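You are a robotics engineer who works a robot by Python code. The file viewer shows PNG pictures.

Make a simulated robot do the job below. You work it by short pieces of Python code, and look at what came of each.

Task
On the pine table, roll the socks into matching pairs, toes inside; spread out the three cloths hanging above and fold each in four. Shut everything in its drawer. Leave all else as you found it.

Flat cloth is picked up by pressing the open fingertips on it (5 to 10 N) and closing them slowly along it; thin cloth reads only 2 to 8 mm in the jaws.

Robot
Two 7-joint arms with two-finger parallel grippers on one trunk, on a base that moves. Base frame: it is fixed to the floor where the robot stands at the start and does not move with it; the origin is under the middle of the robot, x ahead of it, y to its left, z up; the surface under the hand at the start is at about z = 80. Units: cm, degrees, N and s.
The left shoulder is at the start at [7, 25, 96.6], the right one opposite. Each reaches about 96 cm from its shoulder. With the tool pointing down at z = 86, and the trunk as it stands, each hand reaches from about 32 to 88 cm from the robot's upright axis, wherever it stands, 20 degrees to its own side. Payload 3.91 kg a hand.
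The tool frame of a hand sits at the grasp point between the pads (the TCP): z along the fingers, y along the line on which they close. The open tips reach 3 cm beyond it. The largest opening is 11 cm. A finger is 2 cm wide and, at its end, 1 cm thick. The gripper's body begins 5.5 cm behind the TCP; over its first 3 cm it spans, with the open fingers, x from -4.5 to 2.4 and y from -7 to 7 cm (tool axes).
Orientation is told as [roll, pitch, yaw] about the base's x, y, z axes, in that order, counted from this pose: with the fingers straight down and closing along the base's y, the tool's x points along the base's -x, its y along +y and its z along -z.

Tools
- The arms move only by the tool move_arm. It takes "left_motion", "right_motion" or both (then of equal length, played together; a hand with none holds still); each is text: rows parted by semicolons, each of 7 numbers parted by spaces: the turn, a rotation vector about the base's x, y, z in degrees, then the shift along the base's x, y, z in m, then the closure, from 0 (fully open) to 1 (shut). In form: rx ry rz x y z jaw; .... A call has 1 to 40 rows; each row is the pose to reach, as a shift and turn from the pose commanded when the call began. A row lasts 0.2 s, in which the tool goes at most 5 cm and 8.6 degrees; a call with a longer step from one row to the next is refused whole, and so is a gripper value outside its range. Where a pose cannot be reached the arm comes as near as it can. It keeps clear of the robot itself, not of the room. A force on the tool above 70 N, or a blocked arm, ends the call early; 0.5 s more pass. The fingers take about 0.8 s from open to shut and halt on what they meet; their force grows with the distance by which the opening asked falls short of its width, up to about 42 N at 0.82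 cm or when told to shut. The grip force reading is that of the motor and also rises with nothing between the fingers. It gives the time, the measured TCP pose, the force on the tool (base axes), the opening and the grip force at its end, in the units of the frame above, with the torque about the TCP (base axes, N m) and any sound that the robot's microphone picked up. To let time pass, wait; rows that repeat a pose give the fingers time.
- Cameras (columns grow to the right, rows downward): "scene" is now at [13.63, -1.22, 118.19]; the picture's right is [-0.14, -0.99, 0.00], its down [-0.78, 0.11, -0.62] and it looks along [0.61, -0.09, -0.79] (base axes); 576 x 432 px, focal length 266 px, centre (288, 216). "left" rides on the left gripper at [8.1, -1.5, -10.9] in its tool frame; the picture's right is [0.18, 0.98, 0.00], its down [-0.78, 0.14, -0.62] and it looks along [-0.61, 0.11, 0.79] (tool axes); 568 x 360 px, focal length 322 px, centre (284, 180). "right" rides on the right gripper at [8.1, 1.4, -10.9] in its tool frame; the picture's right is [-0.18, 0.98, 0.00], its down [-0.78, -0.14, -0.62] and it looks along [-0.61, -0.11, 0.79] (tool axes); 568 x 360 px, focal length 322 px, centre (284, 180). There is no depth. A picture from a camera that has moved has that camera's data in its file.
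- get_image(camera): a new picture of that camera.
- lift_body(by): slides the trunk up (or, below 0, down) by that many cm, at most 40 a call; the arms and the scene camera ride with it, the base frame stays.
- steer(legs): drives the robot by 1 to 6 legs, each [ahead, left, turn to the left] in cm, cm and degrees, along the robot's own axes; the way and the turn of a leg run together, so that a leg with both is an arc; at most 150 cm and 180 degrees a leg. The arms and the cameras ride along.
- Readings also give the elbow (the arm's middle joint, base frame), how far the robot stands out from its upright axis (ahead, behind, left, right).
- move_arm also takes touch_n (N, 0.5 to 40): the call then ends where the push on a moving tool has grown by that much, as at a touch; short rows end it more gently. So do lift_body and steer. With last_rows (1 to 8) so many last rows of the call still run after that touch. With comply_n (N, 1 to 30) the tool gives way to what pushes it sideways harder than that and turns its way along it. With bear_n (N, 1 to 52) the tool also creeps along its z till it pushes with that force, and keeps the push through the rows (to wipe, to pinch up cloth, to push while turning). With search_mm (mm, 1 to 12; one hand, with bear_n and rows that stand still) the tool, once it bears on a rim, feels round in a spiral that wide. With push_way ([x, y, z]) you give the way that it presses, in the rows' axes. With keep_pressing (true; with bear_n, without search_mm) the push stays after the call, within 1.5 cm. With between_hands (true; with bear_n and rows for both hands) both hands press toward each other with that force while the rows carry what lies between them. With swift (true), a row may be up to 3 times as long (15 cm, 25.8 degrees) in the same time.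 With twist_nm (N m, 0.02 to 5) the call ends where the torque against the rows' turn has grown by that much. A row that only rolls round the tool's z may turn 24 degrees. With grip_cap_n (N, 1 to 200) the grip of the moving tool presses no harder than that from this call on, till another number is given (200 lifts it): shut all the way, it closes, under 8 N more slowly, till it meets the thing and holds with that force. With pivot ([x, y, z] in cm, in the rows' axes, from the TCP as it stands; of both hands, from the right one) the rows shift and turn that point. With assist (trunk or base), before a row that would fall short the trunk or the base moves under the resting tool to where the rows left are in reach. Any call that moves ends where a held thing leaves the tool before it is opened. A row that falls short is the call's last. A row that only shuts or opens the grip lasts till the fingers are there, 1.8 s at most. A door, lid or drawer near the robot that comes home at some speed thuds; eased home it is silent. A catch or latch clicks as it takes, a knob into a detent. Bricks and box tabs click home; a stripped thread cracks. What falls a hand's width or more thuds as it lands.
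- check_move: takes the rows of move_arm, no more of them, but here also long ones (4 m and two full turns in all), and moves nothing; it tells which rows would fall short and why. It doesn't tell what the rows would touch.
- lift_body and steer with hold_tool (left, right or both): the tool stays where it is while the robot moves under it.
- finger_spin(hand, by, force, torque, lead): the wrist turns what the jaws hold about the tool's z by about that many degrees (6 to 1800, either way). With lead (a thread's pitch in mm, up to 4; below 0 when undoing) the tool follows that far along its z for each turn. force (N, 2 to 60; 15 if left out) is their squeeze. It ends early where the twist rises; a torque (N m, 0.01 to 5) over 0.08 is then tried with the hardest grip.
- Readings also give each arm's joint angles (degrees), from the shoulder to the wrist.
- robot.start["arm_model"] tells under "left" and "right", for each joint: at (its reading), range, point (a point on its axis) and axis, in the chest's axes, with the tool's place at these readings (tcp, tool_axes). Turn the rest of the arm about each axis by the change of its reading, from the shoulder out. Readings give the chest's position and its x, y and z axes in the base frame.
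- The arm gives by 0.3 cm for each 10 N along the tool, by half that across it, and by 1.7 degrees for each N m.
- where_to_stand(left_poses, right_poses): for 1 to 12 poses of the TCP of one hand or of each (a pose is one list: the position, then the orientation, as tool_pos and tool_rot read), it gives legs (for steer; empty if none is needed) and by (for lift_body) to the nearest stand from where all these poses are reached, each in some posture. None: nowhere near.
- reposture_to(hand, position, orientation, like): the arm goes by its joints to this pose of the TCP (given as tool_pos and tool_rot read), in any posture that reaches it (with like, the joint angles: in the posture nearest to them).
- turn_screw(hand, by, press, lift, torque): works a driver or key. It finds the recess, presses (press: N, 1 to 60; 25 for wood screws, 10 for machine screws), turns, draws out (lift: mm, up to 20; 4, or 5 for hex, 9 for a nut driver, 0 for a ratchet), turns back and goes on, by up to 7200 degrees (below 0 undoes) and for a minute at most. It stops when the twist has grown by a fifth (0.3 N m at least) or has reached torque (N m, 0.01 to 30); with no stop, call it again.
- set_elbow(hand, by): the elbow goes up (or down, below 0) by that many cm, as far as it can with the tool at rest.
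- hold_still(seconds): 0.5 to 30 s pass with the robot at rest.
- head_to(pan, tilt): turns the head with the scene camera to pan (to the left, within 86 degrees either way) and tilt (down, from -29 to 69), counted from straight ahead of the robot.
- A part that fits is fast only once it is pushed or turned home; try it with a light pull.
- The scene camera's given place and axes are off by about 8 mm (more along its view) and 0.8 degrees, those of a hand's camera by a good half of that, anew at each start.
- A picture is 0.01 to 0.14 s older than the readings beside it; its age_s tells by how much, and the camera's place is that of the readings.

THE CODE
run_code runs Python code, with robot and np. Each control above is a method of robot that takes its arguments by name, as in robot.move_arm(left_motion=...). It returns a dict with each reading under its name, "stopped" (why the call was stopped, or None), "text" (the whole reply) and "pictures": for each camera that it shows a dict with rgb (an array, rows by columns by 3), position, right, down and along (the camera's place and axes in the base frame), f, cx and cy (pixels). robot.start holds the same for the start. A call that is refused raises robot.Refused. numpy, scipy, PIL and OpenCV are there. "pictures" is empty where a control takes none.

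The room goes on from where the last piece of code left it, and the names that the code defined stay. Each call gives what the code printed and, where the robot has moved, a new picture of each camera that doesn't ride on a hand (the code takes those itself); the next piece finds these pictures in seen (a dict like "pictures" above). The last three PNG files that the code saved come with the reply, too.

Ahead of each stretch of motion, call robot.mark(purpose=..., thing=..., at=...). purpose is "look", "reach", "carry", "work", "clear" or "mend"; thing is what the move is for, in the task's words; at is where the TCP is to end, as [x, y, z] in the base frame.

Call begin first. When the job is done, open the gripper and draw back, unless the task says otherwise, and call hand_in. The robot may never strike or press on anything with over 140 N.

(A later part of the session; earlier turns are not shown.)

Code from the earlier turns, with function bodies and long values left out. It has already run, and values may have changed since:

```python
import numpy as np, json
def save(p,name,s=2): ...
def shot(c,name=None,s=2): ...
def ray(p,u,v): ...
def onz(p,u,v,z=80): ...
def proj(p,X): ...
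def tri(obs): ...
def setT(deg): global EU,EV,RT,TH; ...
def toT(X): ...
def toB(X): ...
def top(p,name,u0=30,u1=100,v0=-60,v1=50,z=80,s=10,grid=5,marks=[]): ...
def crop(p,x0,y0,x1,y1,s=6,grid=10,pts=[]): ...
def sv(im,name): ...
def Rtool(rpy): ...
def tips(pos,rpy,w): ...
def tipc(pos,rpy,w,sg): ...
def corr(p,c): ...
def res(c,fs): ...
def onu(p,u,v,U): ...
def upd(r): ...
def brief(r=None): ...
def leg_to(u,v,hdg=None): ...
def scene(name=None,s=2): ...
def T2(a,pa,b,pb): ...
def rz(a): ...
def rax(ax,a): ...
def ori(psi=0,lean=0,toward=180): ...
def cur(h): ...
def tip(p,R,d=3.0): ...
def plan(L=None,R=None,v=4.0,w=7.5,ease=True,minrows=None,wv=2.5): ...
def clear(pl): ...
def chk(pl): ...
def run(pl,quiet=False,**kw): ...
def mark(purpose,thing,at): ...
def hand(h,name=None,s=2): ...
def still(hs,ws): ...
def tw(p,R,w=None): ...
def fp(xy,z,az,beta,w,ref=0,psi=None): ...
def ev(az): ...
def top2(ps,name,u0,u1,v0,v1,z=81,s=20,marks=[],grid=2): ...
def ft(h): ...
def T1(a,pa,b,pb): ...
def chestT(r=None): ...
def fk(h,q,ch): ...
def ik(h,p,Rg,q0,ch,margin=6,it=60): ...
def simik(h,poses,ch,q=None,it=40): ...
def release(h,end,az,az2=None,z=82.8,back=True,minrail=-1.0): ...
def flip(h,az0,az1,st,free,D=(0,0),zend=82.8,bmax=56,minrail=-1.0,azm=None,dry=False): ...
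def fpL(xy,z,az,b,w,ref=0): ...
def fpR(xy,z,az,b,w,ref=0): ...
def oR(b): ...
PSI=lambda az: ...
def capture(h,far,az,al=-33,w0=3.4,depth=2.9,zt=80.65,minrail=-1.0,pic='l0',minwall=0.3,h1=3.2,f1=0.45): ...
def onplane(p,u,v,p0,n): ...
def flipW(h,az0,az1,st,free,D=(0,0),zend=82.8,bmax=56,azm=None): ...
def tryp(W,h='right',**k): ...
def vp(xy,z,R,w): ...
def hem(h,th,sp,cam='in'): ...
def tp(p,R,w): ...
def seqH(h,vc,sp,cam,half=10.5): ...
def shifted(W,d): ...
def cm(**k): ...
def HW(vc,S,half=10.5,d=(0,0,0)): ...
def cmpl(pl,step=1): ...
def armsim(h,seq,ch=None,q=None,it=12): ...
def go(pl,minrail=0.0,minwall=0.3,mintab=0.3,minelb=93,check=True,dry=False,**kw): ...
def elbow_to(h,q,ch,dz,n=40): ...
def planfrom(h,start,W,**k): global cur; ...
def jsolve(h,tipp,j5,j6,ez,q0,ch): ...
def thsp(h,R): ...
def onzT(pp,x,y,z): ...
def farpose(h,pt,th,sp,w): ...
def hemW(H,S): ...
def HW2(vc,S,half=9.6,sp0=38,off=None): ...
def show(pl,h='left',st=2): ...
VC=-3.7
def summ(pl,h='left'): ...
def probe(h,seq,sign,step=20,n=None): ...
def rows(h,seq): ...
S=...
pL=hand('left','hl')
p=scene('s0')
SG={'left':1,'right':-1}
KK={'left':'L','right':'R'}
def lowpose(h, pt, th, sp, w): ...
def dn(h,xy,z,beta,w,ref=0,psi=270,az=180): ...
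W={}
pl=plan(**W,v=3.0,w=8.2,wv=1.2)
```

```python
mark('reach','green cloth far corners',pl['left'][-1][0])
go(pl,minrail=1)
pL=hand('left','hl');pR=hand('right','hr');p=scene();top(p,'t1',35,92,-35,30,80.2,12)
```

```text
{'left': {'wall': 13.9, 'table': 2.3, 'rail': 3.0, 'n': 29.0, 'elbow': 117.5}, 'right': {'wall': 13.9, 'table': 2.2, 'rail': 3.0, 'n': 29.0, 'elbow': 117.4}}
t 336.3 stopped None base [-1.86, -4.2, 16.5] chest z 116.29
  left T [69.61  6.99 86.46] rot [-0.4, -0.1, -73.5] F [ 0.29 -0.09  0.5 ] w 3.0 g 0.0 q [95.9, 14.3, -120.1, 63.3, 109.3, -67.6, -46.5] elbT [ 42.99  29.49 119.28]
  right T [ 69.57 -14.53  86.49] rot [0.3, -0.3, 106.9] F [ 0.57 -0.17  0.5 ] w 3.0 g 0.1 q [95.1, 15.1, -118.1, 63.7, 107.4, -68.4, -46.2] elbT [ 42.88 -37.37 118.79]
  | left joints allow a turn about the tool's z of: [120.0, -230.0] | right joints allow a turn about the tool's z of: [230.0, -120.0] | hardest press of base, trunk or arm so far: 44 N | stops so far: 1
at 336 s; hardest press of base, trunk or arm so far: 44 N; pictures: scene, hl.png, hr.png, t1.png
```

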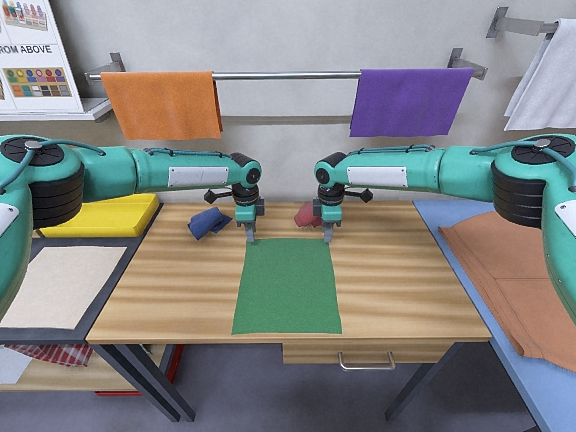

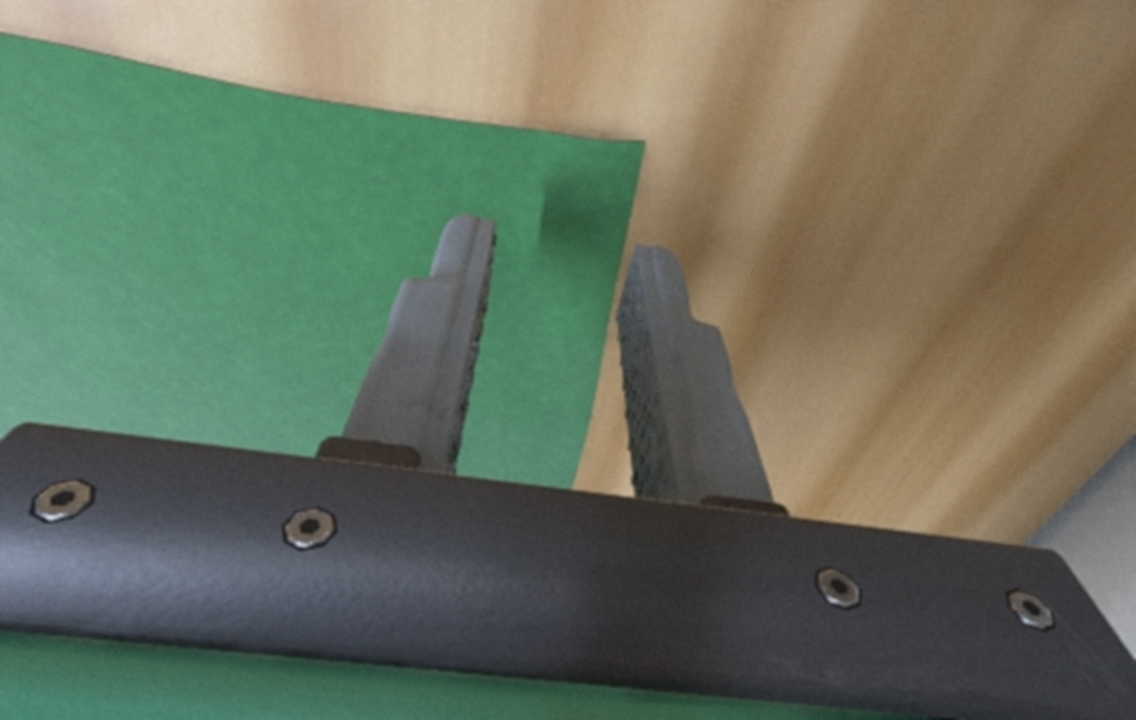

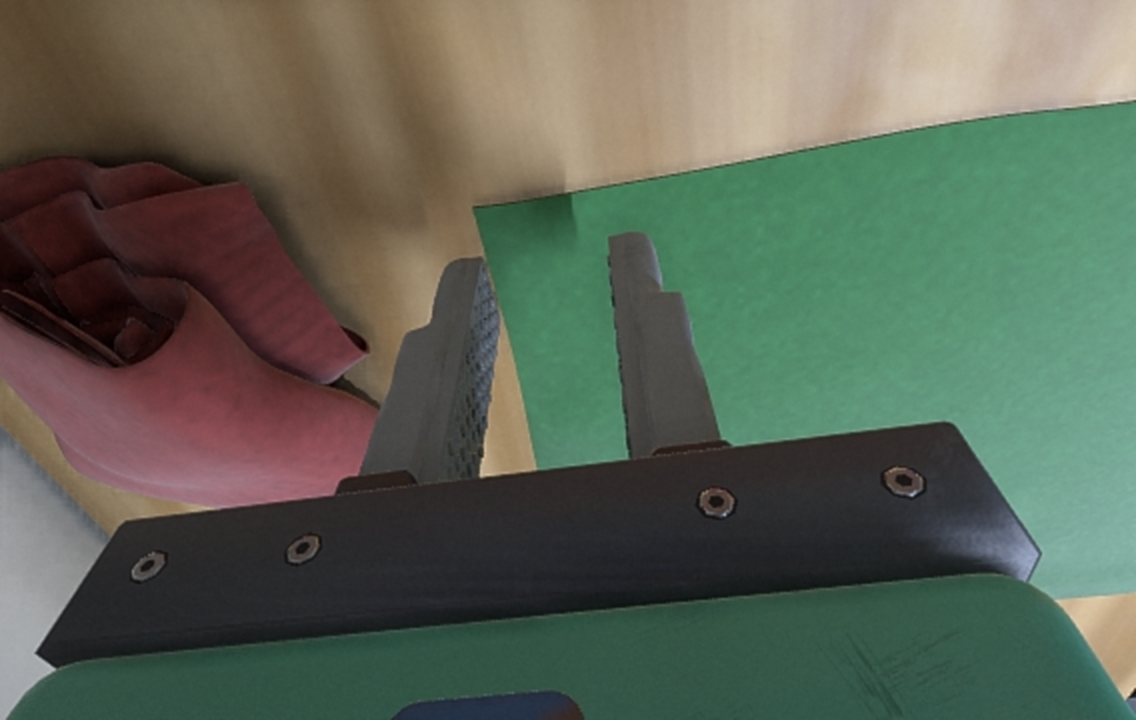

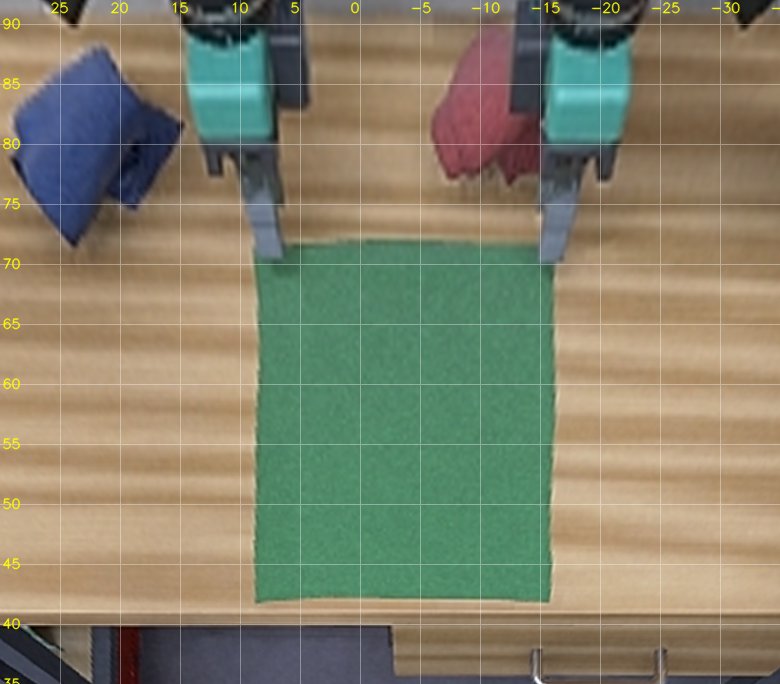

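```python
print(onzT(pL,645,141,80.35),onzT(pL,615,300,80.35),onzT(pL,500,128,80.35))
print(onzT(pR,473,207,80.6),onzT(pR,510,350,80.6),onzT(pR,620,183,80.6))
print(ft('left'),ft('right'))
```

```text
[71.18  9.59 80.35] [71.49  4.57 80.35] [67.35  9.25 80.35]
[ 72.06 -15.56  80.6 ] [ 72.21 -10.5   80.6 ] [ 67.95 -15.53  80.6 ]
[69.58  6.99 83.46] [ 69.55 -14.52  83.49]
at 336 s; hardest press of base, trunk or arm so far: 44 N; pictures: none, as the robot has not moved
```

```python
for h,pp,obs in (('left',pL,[(495,222),(638,246)]),('right',pR,[(483,258),(610,237)])):
    P,R=cur(h)
    for sy in(-1,1):
        for x in (1,-1):
            X=P+R@[x,sy*1.5,3];print(h,sy,x,np.round(np.array(proj(pp,toB(X)))*2))
    print(obs)
```

```text
left -1 1 [513. 230.]
left -1 -1 [503. 300.]
left 1 1 [636. 250.]
left 1 -1 [617. 317.]
[(495, 222), (638, 246)]
right -1 1 [501. 253.]
right -1 -1 [519. 320.]
right 1 1 [624. 233.]
right 1 -1 [634. 303.]
[(483, 258), (610, 237)]
at 336 s; hardest press of base, trunk or arm so far: 44 N; pictures: none, as the robot has not moved
```

```python
def hand(h,name=None,s=2):
    p=dict(shot(h,name,s));d={'left':(-4,-3),'right':(-8,2.3)}[h];p['cx']+=d[0];p['cy']+=d[1];return p
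ZT={'left':80.5,'right':80.75}
def pinch(near,w0=3.0,az=180,psi=270,bear=7,beta=0,hi=82.0):
    """near: {hand: xy of the stationary finger's inner edge}; the other finger comes from -ev(az)"""
    pl=plan(**{KK[h]:[dn(h,near[h],hi,beta,w0,1,psi,az),dn(h,near[h],ZT[h],beta,w0,1,psi,az)] for h in near},v=2);go(pl,minrail=0,quiet=True)
    ws=list(np.arange(w0,0.7,-0.45))+[0,0]
    pl={h:[dn(h,near[h],ZT[h],beta,w,1,psi,az) for w in ws] for h in near}
    return run(pl,bear_n=bear)
near={'left':np.array([67.75,7.7]),'right':np.array([67.95,-14.1])}
mark('reach','green cloth far corners',(69,7.7,83.4))
pinch(near);print(ft('left'),ft('right'))
pL=hand('left','hl');pR=hand('right','hr')
```

```text
{'left': {'wall': 14.1, 'table': 9.0, 'rail': 3.6, 'n': 3.0, 'elbow': 117.5}, 'right': {'wall': 14.0, 'table': 9.2, 'rail': 3.6, 'n': 3.0, 'elbow': 116.9}}
t 339.3 stopped None base [-1.86, -4.2, 16.5] chest z 116.22
  left T [68.04  7.6  83.27] rot [0.5, 0.2, -73.1] F [2.2  0.38 7.5 ] w 0.25 g 30.6 q [94.6, 15.4, -122.1, 66.9, 106.9, -63.5, -43.4] elbT [ 42.92  30.34 118.3 ]
  right T [ 68.32 -14.14  83.5 ] rot [-0.3, -0.3, 106.6] F [1.67 0.34 6.5 ] w 0.23 g 34.0 q [92.8, 15.4, -118.3, 65.6, 104.7, -65.7, -43.5] elbT [ 42.9  -37.61 117.2 ]
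  | left joints allow a turn about the tool's z of: [130.0, -220.0] | right joints allow a turn about the tool's z of: [220.0, -120.0] | hardest press of base, trunk or arm so far: 44 N | stops so far: 1
[68.07  7.61 80.27] [ 68.33 -14.12  80.5 ]
at 339 s; hardest press of base, trunk or arm so far: 44 N; pictures: scene, hl.png, hr.png
```

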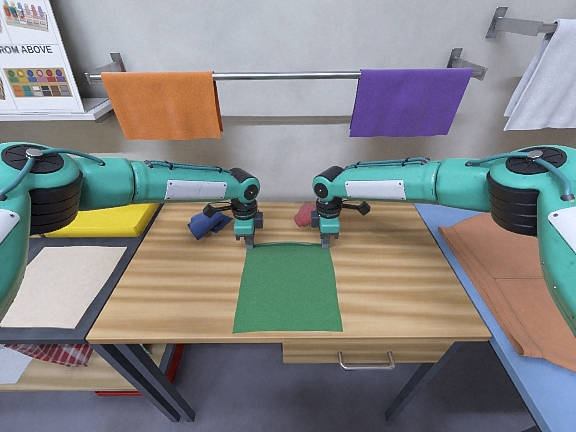

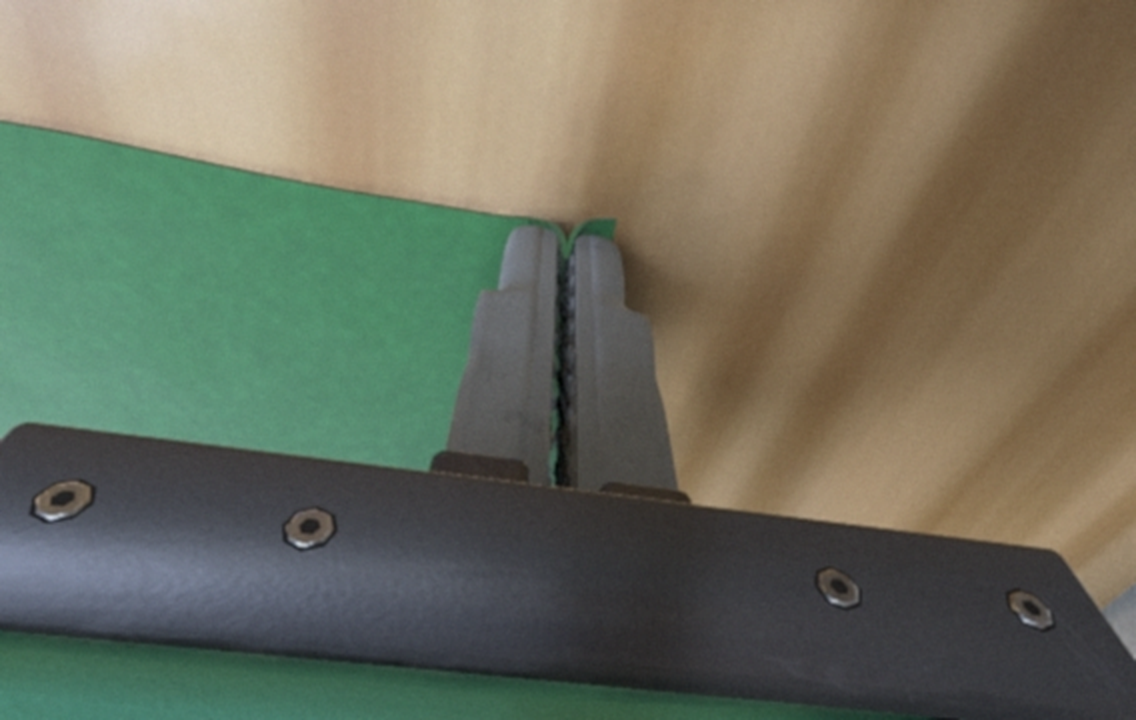

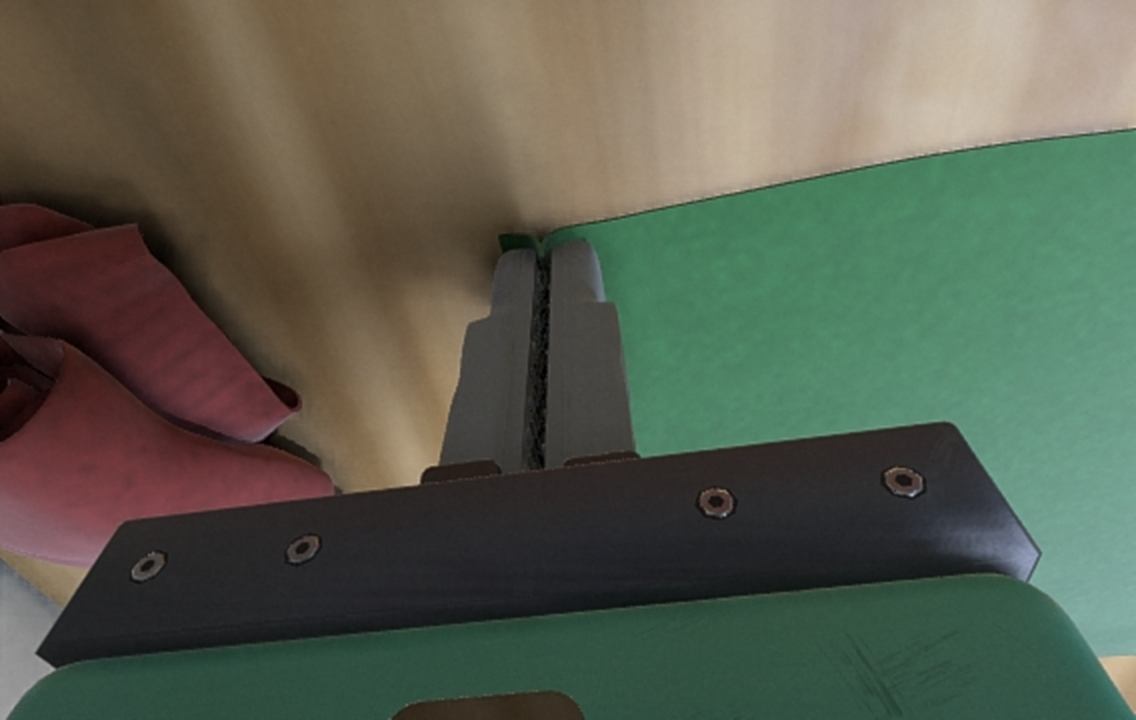

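```python
O={h:ft(h)[:2].copy() for h in SG}
def foldW(O,S,az=180,psi=270,w=0):
    e=ev(az);return {KK[h]:[dn(h,O[h]+e*s,z,b,w,0,psi,az) for s,z,b in S] for h in O}
S=[(0.5,82.2,5),(3.3,86,15),(7.5,89.6,25),(11.5,90.7,33),(16,88.5,42),(19.6,85.0,47)]
pl=plan(**foldW(O,S),v=2.4);go(pl,dry=True);show(pl,st=4)
mark('work','green cloth',(44,7.6,84))
go(pl,minrail=0)
pL=hand('left','hl');pR=hand('right','hr');p=scene();top(p,'t1',35,75,-25,20,80.2,16)
```

```text
{'left': {'wall': 16.2, 'table': 5.7, 'rail': 6.7, 'n': 13.0, 'elbow': 119.4}, 'right': {'wall': 15.9, 'table': 5.7, 'rail': 6.4, 'n': 13.0, 'elbow': 118.2}}
every row is in reach
   0 [67.5  7.6 87.5] [  96.   16. -123.   70.  105.  -61.  -41.] [ 43.  31. 119.] 0.0 0.0
   4 [60.1  7.6 94.1] [ 111.   23. -129.  100.   82.  -51.  -10.] [ 39.  35. 128.] 0.0 0.0
   8 [50.6  7.6 94.8] [ 113.   26. -131.  123.   49.  -61.   23.] [ 38.  37. 129.] 0.0 0.0
   12 [44.1  7.6 89.1] [ 101.   24. -133.  131.   26.  -79.   39.] [ 41.  36. 122.] 0.0 0.0
{'left': {'wall': 16.2, 'table': 5.7, 'rail': 6.7, 'n': 13.0, 'elbow': 119.4}, 'right': {'wall': 15.9, 'table': 5.7, 'rail': 6.4, 'n': 13.0, 'elbow': 118.2}}
t 342.4 stopped None base [-1.86, -4.2, 16.5] chest z 116.09
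  left T [46.16  7.66 86.74] rot [46.8, 0.0, -73.4] F [ 0.28  1.27 -0.9 ] w 0.23 g 30.8 q [95.9, 27.9, -128.0, 131.9, 24.1, -82.0, 32.9] elbT [ 39.91  38.67 118.59]
  right T [ 46.38 -14.14  86.79] rot [-46.8, -0.1, 106.6] F [0.44 0.08 0.6 ] w 0.23 g 34.1 q [96.1, 26.3, -127.7, 131.1, 25.2, -82.2, 33.6] elbT [ 40.35 -44.99 118.8 ]
  | left joints allow a turn about the tool's z of: [220.0, -250.0] | right joints allow a turn about the tool's z of: [250.0, -230.0] | hardest press of base, trunk or arm so far: 44 N | stops so far: 1
at 343 s; hardest press of base, trunk or arm so far: 44 N; pictures: scene, hl.png, hr.png, t1.png
```

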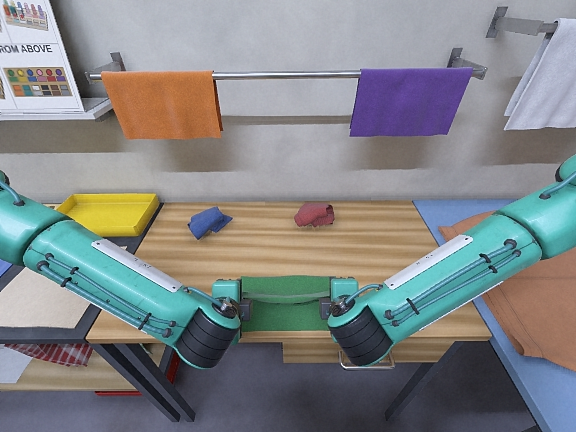

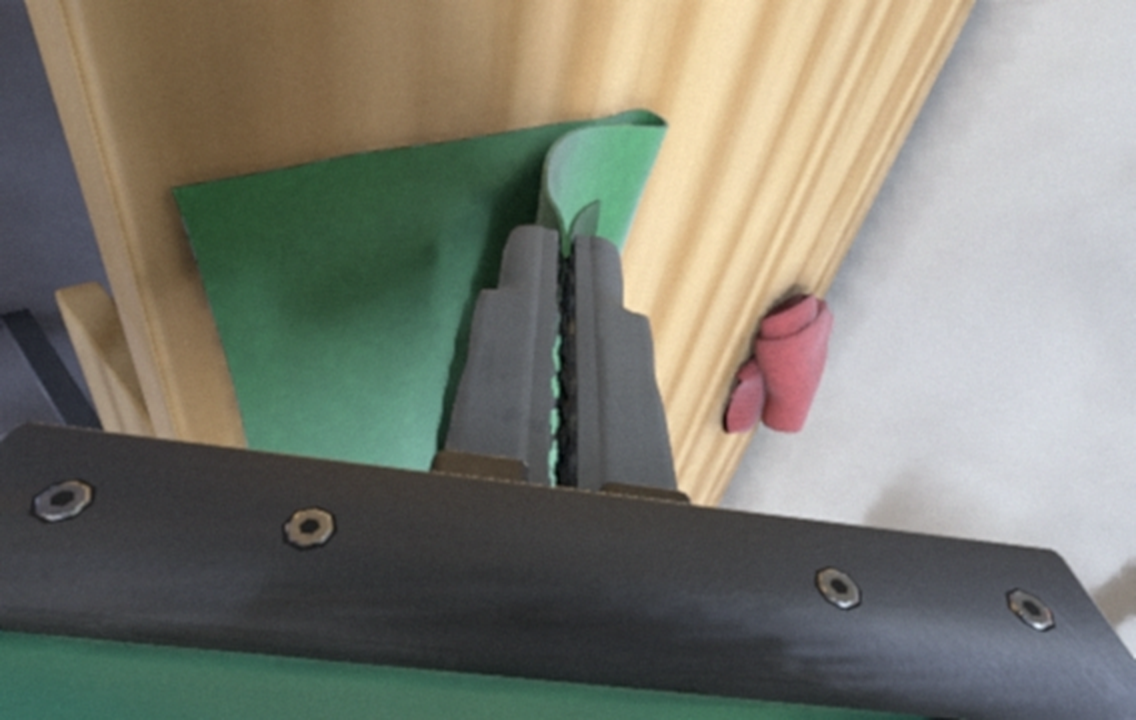

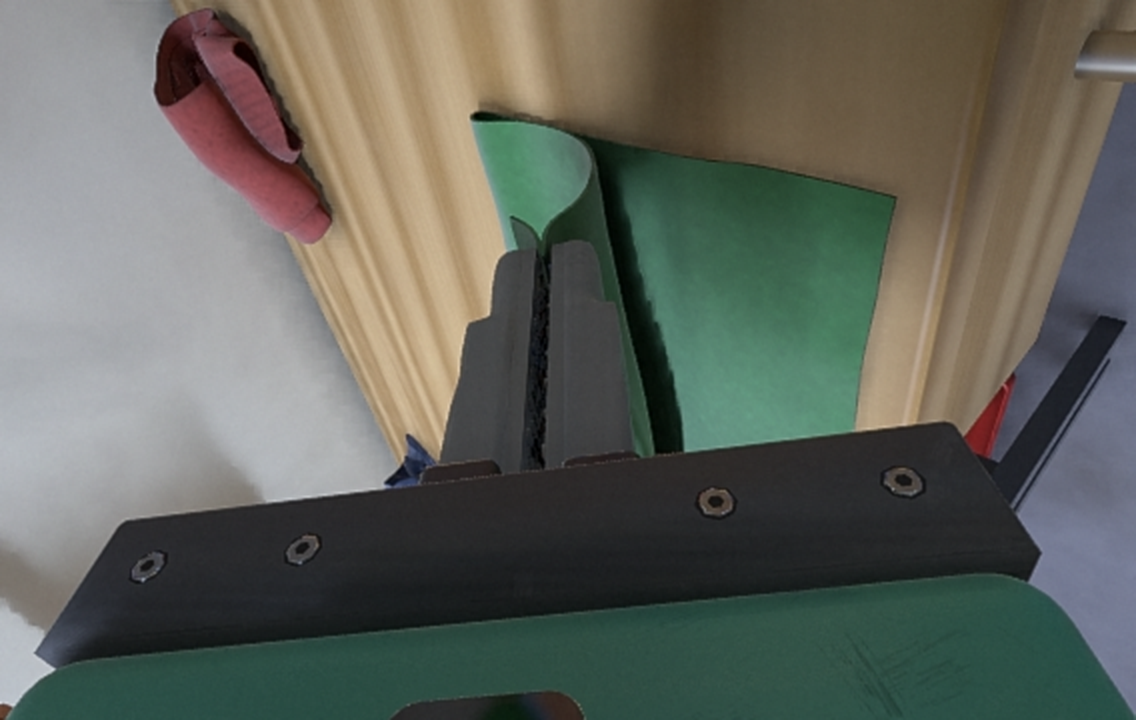

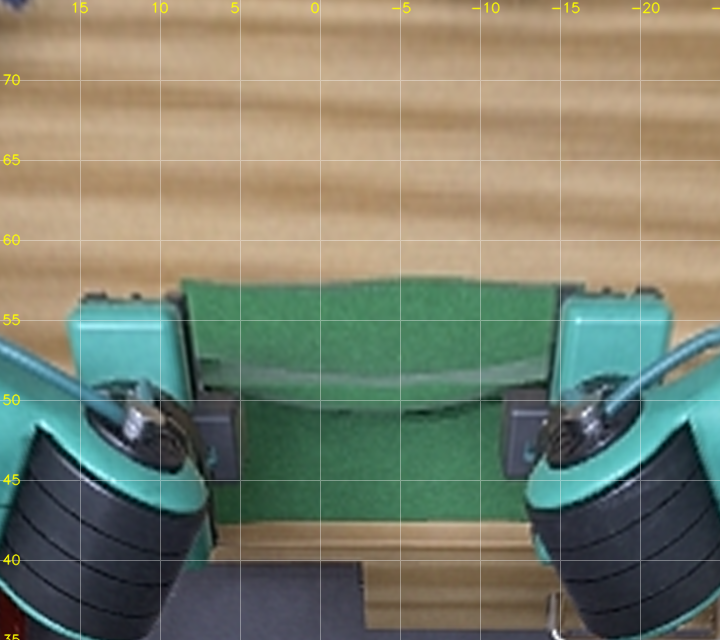

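```python
print(onzT(pL,172,188,80.35),onzT(pL,665,125,80.9),onzT(pR,896,197,80.6),onzT(pR,472,117,81.2))
Ee={'left':np.array([45.7,7.5]),'right':np.array([46.0,-14.1])}
pl=plan(**{KK[h]:[dn(h,Ee[h]+[0.9,0],ZT[h]+2.4,49,0),dn(h,Ee[h],ZT[h]+1.2,50,0)] for h in SG},v=2)
go(pl,minrail=0,mintab=0.0)
pL=hand('left','hl');pR=hand('right','hr')
```

```text
[41.41  9.28 80.35] [57.82  8.68 80.9 ] [ 42.35 -15.85  80.6 ] [ 55.63 -16.34  81.2 ]
{'left': {'wall': 44.2, 'table': 1.8, 'rail': 33.7, 'n': 4.0, 'elbow': 114.3}, 'right': {'wall': 44.0, 'table': 2.1, 'rail': 33.4, 'n': 4.0, 'elbow': 114.8}}
t 344.0 stopped None base [-1.86, -4.2, 16.5] chest z 116.17
  left T [43.4   7.54 83.6 ] rot [49.9, 0.1, -73.4] F [ 0.25  1.18 -1.1 ] w 0.23 g 30.8 q [87.2, 27.2, -128.4, 132.6, 14.3, -89.7, 34.5] elbT [ 40.03  38.2  113.21]
  right T [ 43.75 -14.07  83.86] rot [-49.8, -0.1, 106.7] F [ 0.44  0.08 -0.1 ] w 0.23 g 33.7 q [88.0, 25.8, -128.1, 131.9, 15.8, -89.4, 35.2] elbT [ 40.5  -44.61 113.72]
  | left joints allow a turn about the tool's z of: [230.0, -250.0] | right joints allow a turn about the tool's z of: [250.0, -230.0] | hardest press of base, trunk or arm so far: 44 N | stops so far: 1
at 344 s; hardest press of base, trunk or arm so far: 44 N; pictures: scene, hl.png, hr.png
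```

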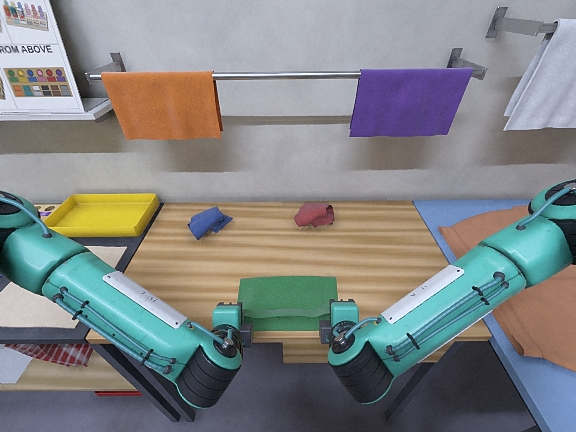

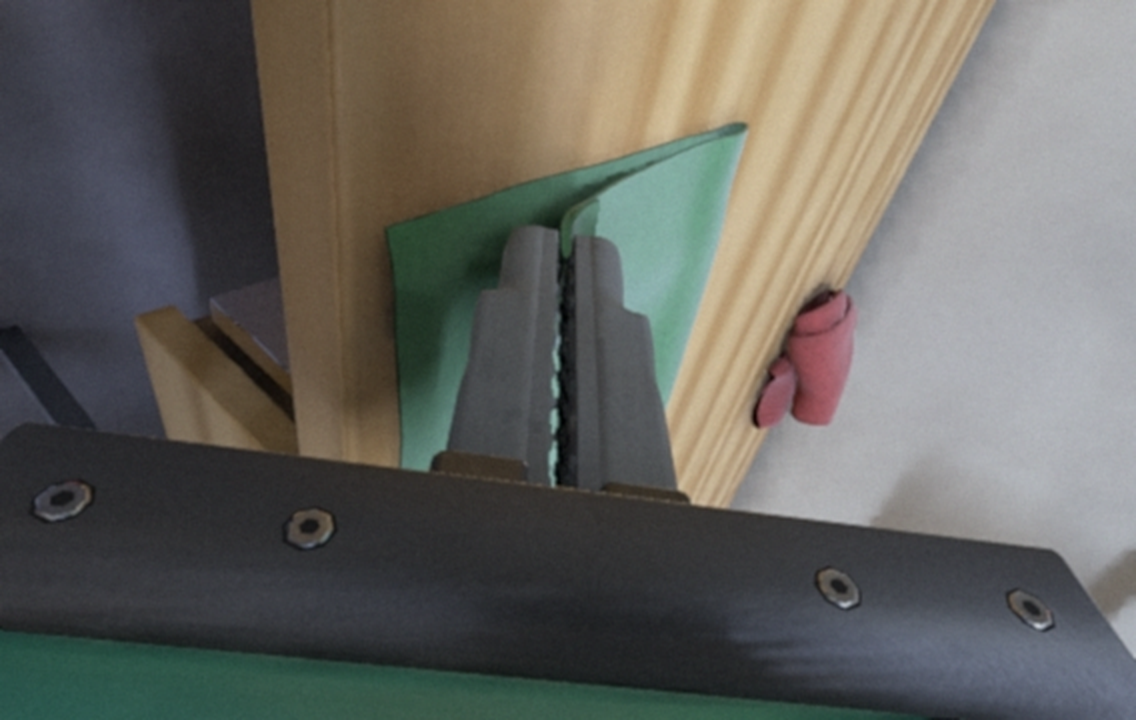

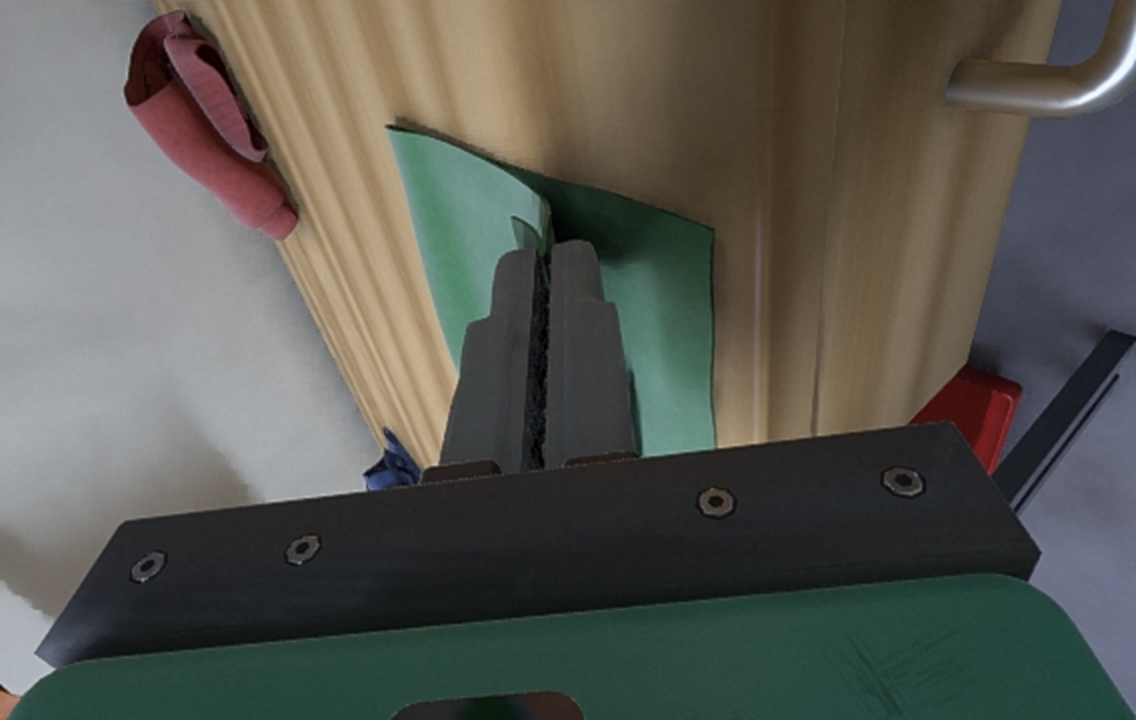

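```python
e=ev(180)
W={KK[h]:[dn(h,Ee[h]+e*0.5,ZT[h]+0.9,50,1.9,1),dn(h,Ee[h]+e*3.5,ZT[h]+0.8,50,1.6,1),dn(h,Ee[h]+e*5.8,ZT[h]+1.0,48,1.4,1),dn(h,Ee[h]+e*6.0,ZT[h]+4.5,38,2.0,1)] for h in SG}
pl=plan(**W,v=2.0,wv=1.0);go(pl,dry=True);show(pl,st=3)
mark('clear','green cloth',pl['left'][-1][0])
go(pl,minrail=0,mintab=0.0)
pL=hand('left','hl');pR=hand('right','hr');p=scene();top(p,'t1',35,75,-25,20,80.3,16)
```

```text
{'left': {'wall': 46.7, 'table': 2.0, 'rail': 36.9, 'n': 8.0, 'elbow': 111.1}, 'right': {'wall': 46.4, 'table': 2.3, 'rail': 36.5, 'n': 8.0, 'elbow': 111.7}}
every row is in reach
   0 [41.2  7.5 85.7] [  87.   27. -128.  132.   15.  -89.   34.] [ 40.  38. 113.] 0.0 0.0
   3 [38.4  7.5 85.8] [  85.   27. -128.  135.   13.  -94.   35.] [ 40.  38. 112.] 0.0 0.0
   6 [36.5  7.5 89. ] [  89.   29. -122.  140.   28.  -91.   32.] [ 40.  39. 114.] 0.0 0.0
{'left': {'wall': 46.7, 'table': 2.0, 'rail': 36.9, 'n': 8.0, 'elbow': 111.1}, 'right': {'wall': 46.4, 'table': 2.3, 'rail': 36.5, 'n': 8.0, 'elbow': 111.7}}
t 346.0 stopped None base [-1.86, -4.2, 16.5] chest z 116.16
  left T [38.72  7.49 88.03] rot [37.9, 0.1, -73.0] F [ 0.67  0.84 -0.7 ] w 1.82 g 0.1 q [91.3, 29.7, -120.2, 140.8, 32.9, -89.5, 31.1] elbT [ 39.48  39.74 116.  ]
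  right T [ 38.92 -14.1   88.23] rot [-38.3, 0.4, 106.8] F [0.72 0.31 0.2 ] w 1.82 g 0.1 q [92.2, 28.1, -120.4, 140.2, 33.8, -89.4, 31.7] elbT [ 40.   -45.93 116.6 ]
  | left joints allow a turn about the tool's z of: [230.0, -250.0] | right joints allow a turn about the tool's z of: [250.0, -230.0] | hardest press of base, trunk or arm so far: 44 N | stops so far: 1
at 346 s; hardest press of base, trunk or arm so far: 44 N; pictures: scene, hl.png, hr.png, t1.png
```

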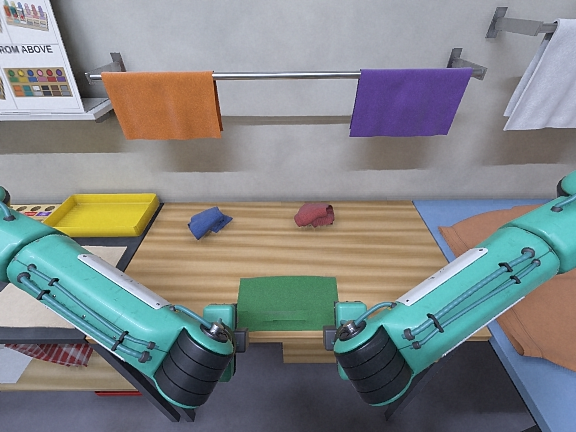

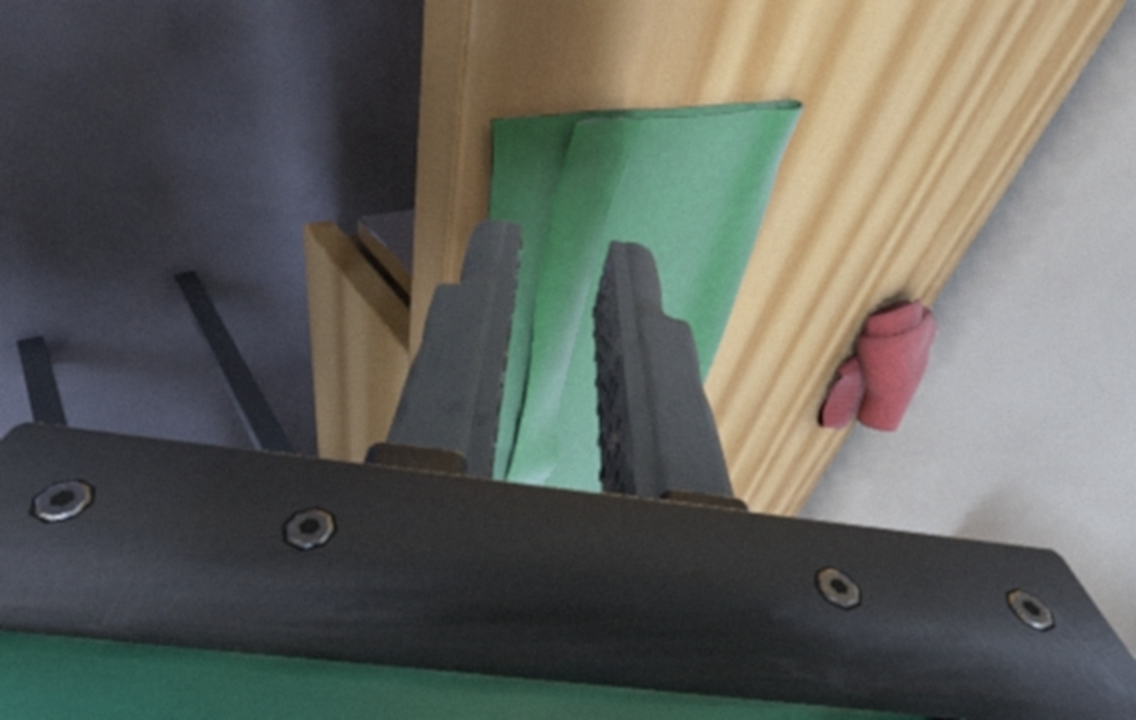

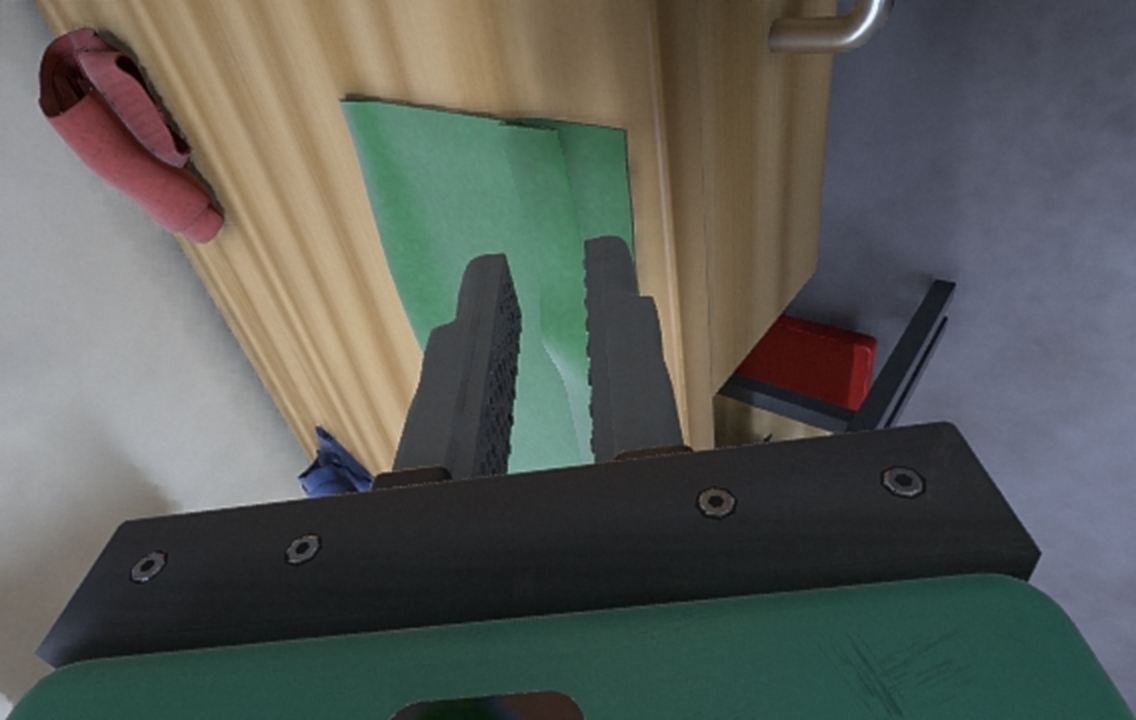

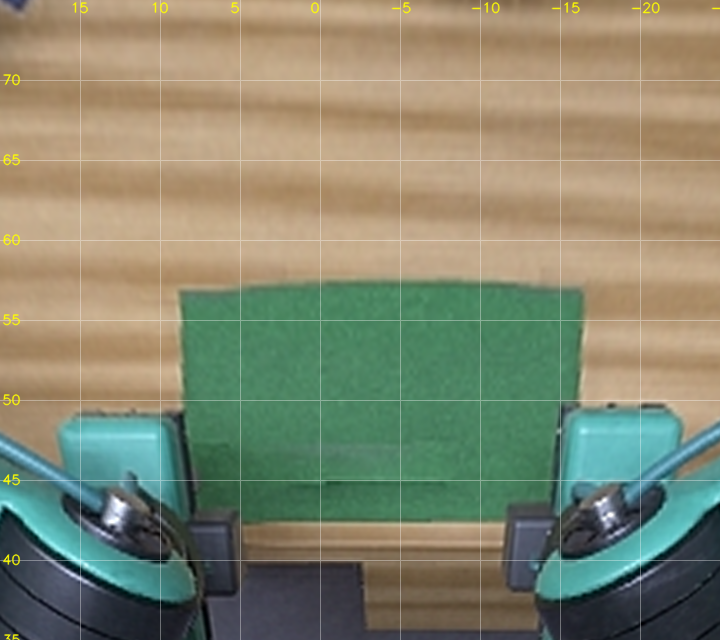

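```python
from PIL import Image,ImageOps
def enh(pp,x0,y0,x1,y1,s,name):
    a=pp['rgb'][y0:y1,x0:x1].astype(float);g=a.sum(2);lo,hi=np.percentile(g,[2,98])
    im=Image.fromarray(np.clip((g-lo)/(hi-lo)*255,0,255).astype('uint8')).resize(((x1-x0)*s,(y1-y0)*s),Image.BICUBIC);im.save(name+'.png')
enh(pL,240,45,380,250,5,'a');enh(pR,190,45,330,240,5,'b');enh(p,236,295,340,335,10,'c')
for q in [(493,119),(575,122),(632,118),(800,102)]: print(onzT(pL,*q,80.6))
for q in [(625,130),(557,131),(500,122),(342,99)]: print(onzT(pR,*q,80.85))
```

```text
[41.69  9.28 80.6 ]
[44.84  9.01 80.6 ]
[47.38  9.   80.6 ]
[57.42  9.15 80.6 ]
[ 41.63 -16.06  80.85]
[ 44.14 -15.87  80.85]
[ 46.49 -16.02  80.85]
[ 54.99 -16.47  80.85]
at 346 s; hardest press of base, trunk or arm so far: 44 N; pictures: a.png, b.png, c.png
```

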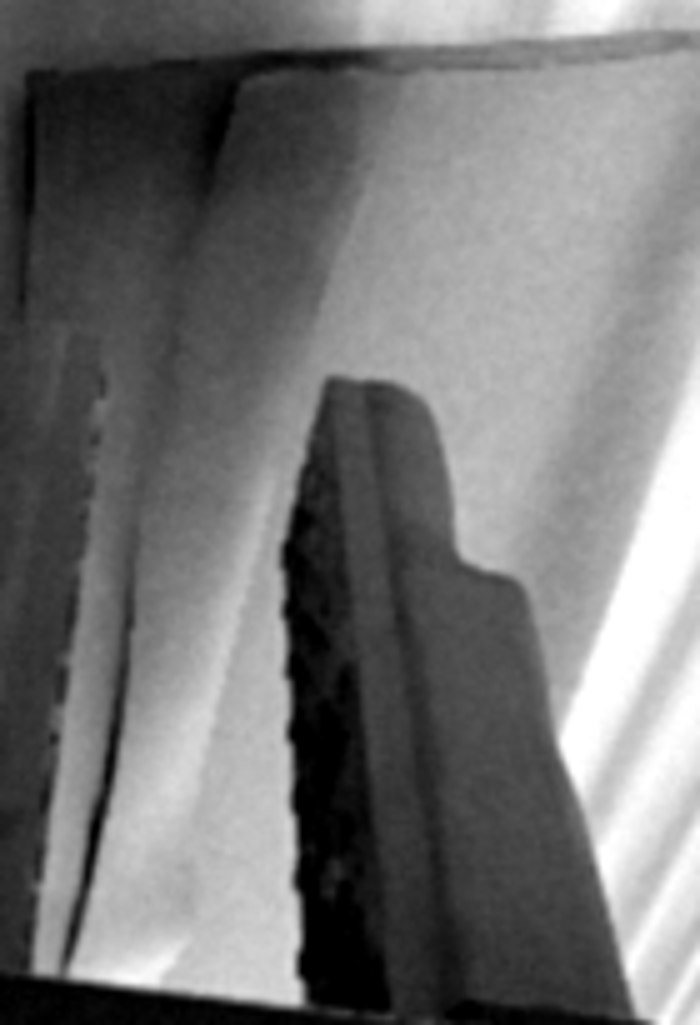

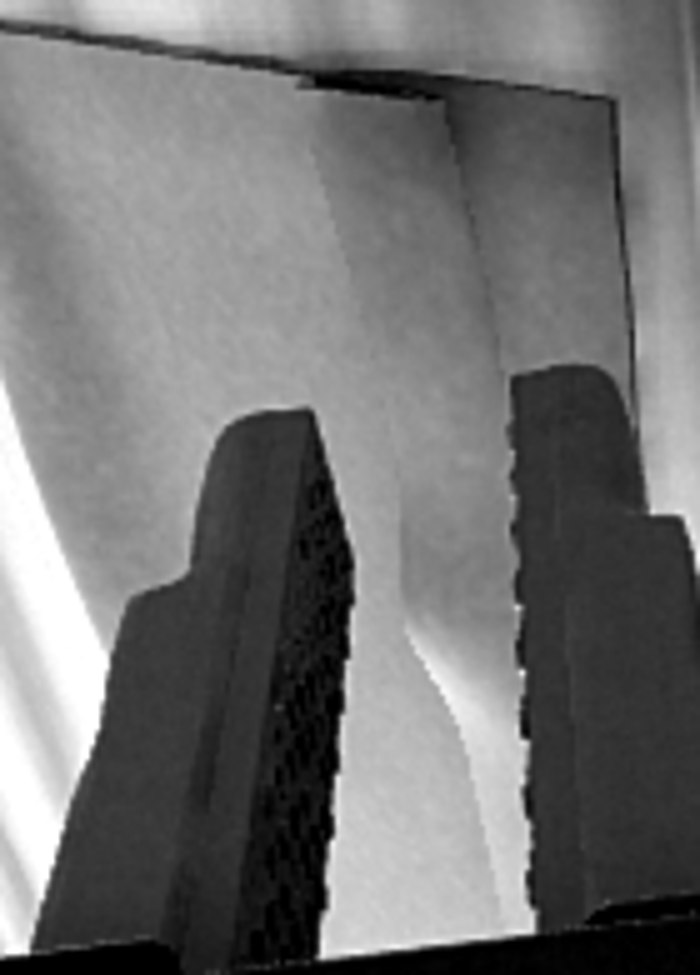

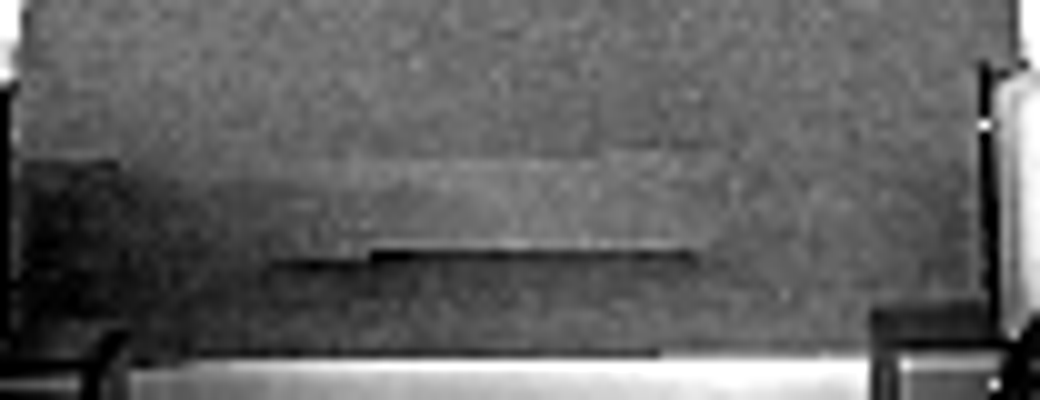

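```python
def onscene(pp,x,y,ps,ys):
    # ray of hand camera pixel (1x) cut with the scene camera's plane through image row ys
    o,d=ray(pp,x,y);o1,d1=ray(ps,250,ys);_,d2=ray(ps,320,ys);n=np.cross(d1,d2);t=(o1-o)@n/(d@n);return np.round(toT(o+t*d),2)
print('edge')
for x,y in [(330,250),(400,520),(405,620),(455,715),(480,810),(498,920)]: print(onscene(pR,190+x/5,45+y/5,p,310.8))
for x,y in [(380,150),(300,380),(250,560),(200,800),(190,930)]: print(onscene(pL,240+x/5,45+y/5,p,311.0))
print('crease')
for x,y in [(215,170),(140,500),(120,720),(70,960)]: print(onscene(pL,240+x/5,45+y/5,p,320.2))
```

```text
edge
[ 47.25 -13.33  80.27]
[47.63 -8.23 79.68]
[47.11 -6.91 80.58]
[48.16 -3.16 78.84]
[48.41 -0.27 78.47]
[48.23  2.57 78.8 ]
[46.46  8.44 81.78]
[46.91  4.52 80.97]
[47.01  1.06 80.77]
[46.65 -3.74 81.31]
[45.94 -5.63 82.49]
crease
[44.99  7.7  80.34]
[45.23  2.09 79.83]
[44.45 -1.1  81.21]
[44.41 -6.9  81.2 ]
at 346 s; hardest press of base, trunk or arm so far: 44 N; pictures: none, as the robot has not moved
```

```python
Rl=hem('left',-50,15,'out')
W={'L':[tp((44,13,90),ori(270,38,170),3),tp((48,19,94),Rl,3),tp((50,21,96),Rl,3)],
   'R':[dn('right',(46,-9),86,15,4,-1),dn('right',(48.6,-3.6),83.2,-6,6,-1),dn('right',(48.4,-3.5),81.3,-8,6.5,-1)]}
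pl=plan(**W,v=2.5,wv=1.5)
mark('mend','green cloth',pl['right'][-1][0])
go(pl,minrail=0)
pR=hand('right','hr');pL=hand('left');p=scene();enh(pR,170,20,420,230,4,'b');enh(p,236,265,340,335,8,'c')
```

```text
{'left': {'wall': 40.0, 'table': 8.7, 'rail': 26.3, 'n': 10.0, 'elbow': 116.8}, 'right': {'wall': 36.7, 'table': 8.8, 'rail': 23.7, 'n': 10.0, 'elbow': 114.3}}
t 349.3 stopped None base [-1.86, -4.2, 16.5] chest z 116.15
  left T [48.14 21.75 98.19] rot [41.1, -11.7, -83.0] F [ 1.35  1.37 -0.1 ] w 3.02 g 0.1 q [114.4, 69.1, -124.8, 136.0, 49.8, -48.0, -11.9] elbT [ 18.8   58.15 121.69]
  right T [45.63 -3.55 84.71] rot [8.1, 0.2, 106.7] F [0.28 0.23 0.1 ] w 6.6 g 0.0 q [87.8, 17.4, -106.1, 100.9, 92.7, -75.0, -7.6] elbT [ 42.57 -38.77 114.11]
  | left joints allow a turn about the tool's z of: [170.0, -190.0] | right joints allow a turn about the tool's z of: [180.0, -160.0] | hardest press of base, trunk or arm so far: 44 N | stops so far: 1
at 349 s; hardest press of base, trunk or arm so far: 44 N; pictures: scene, hr.png, b.png, c.png
```

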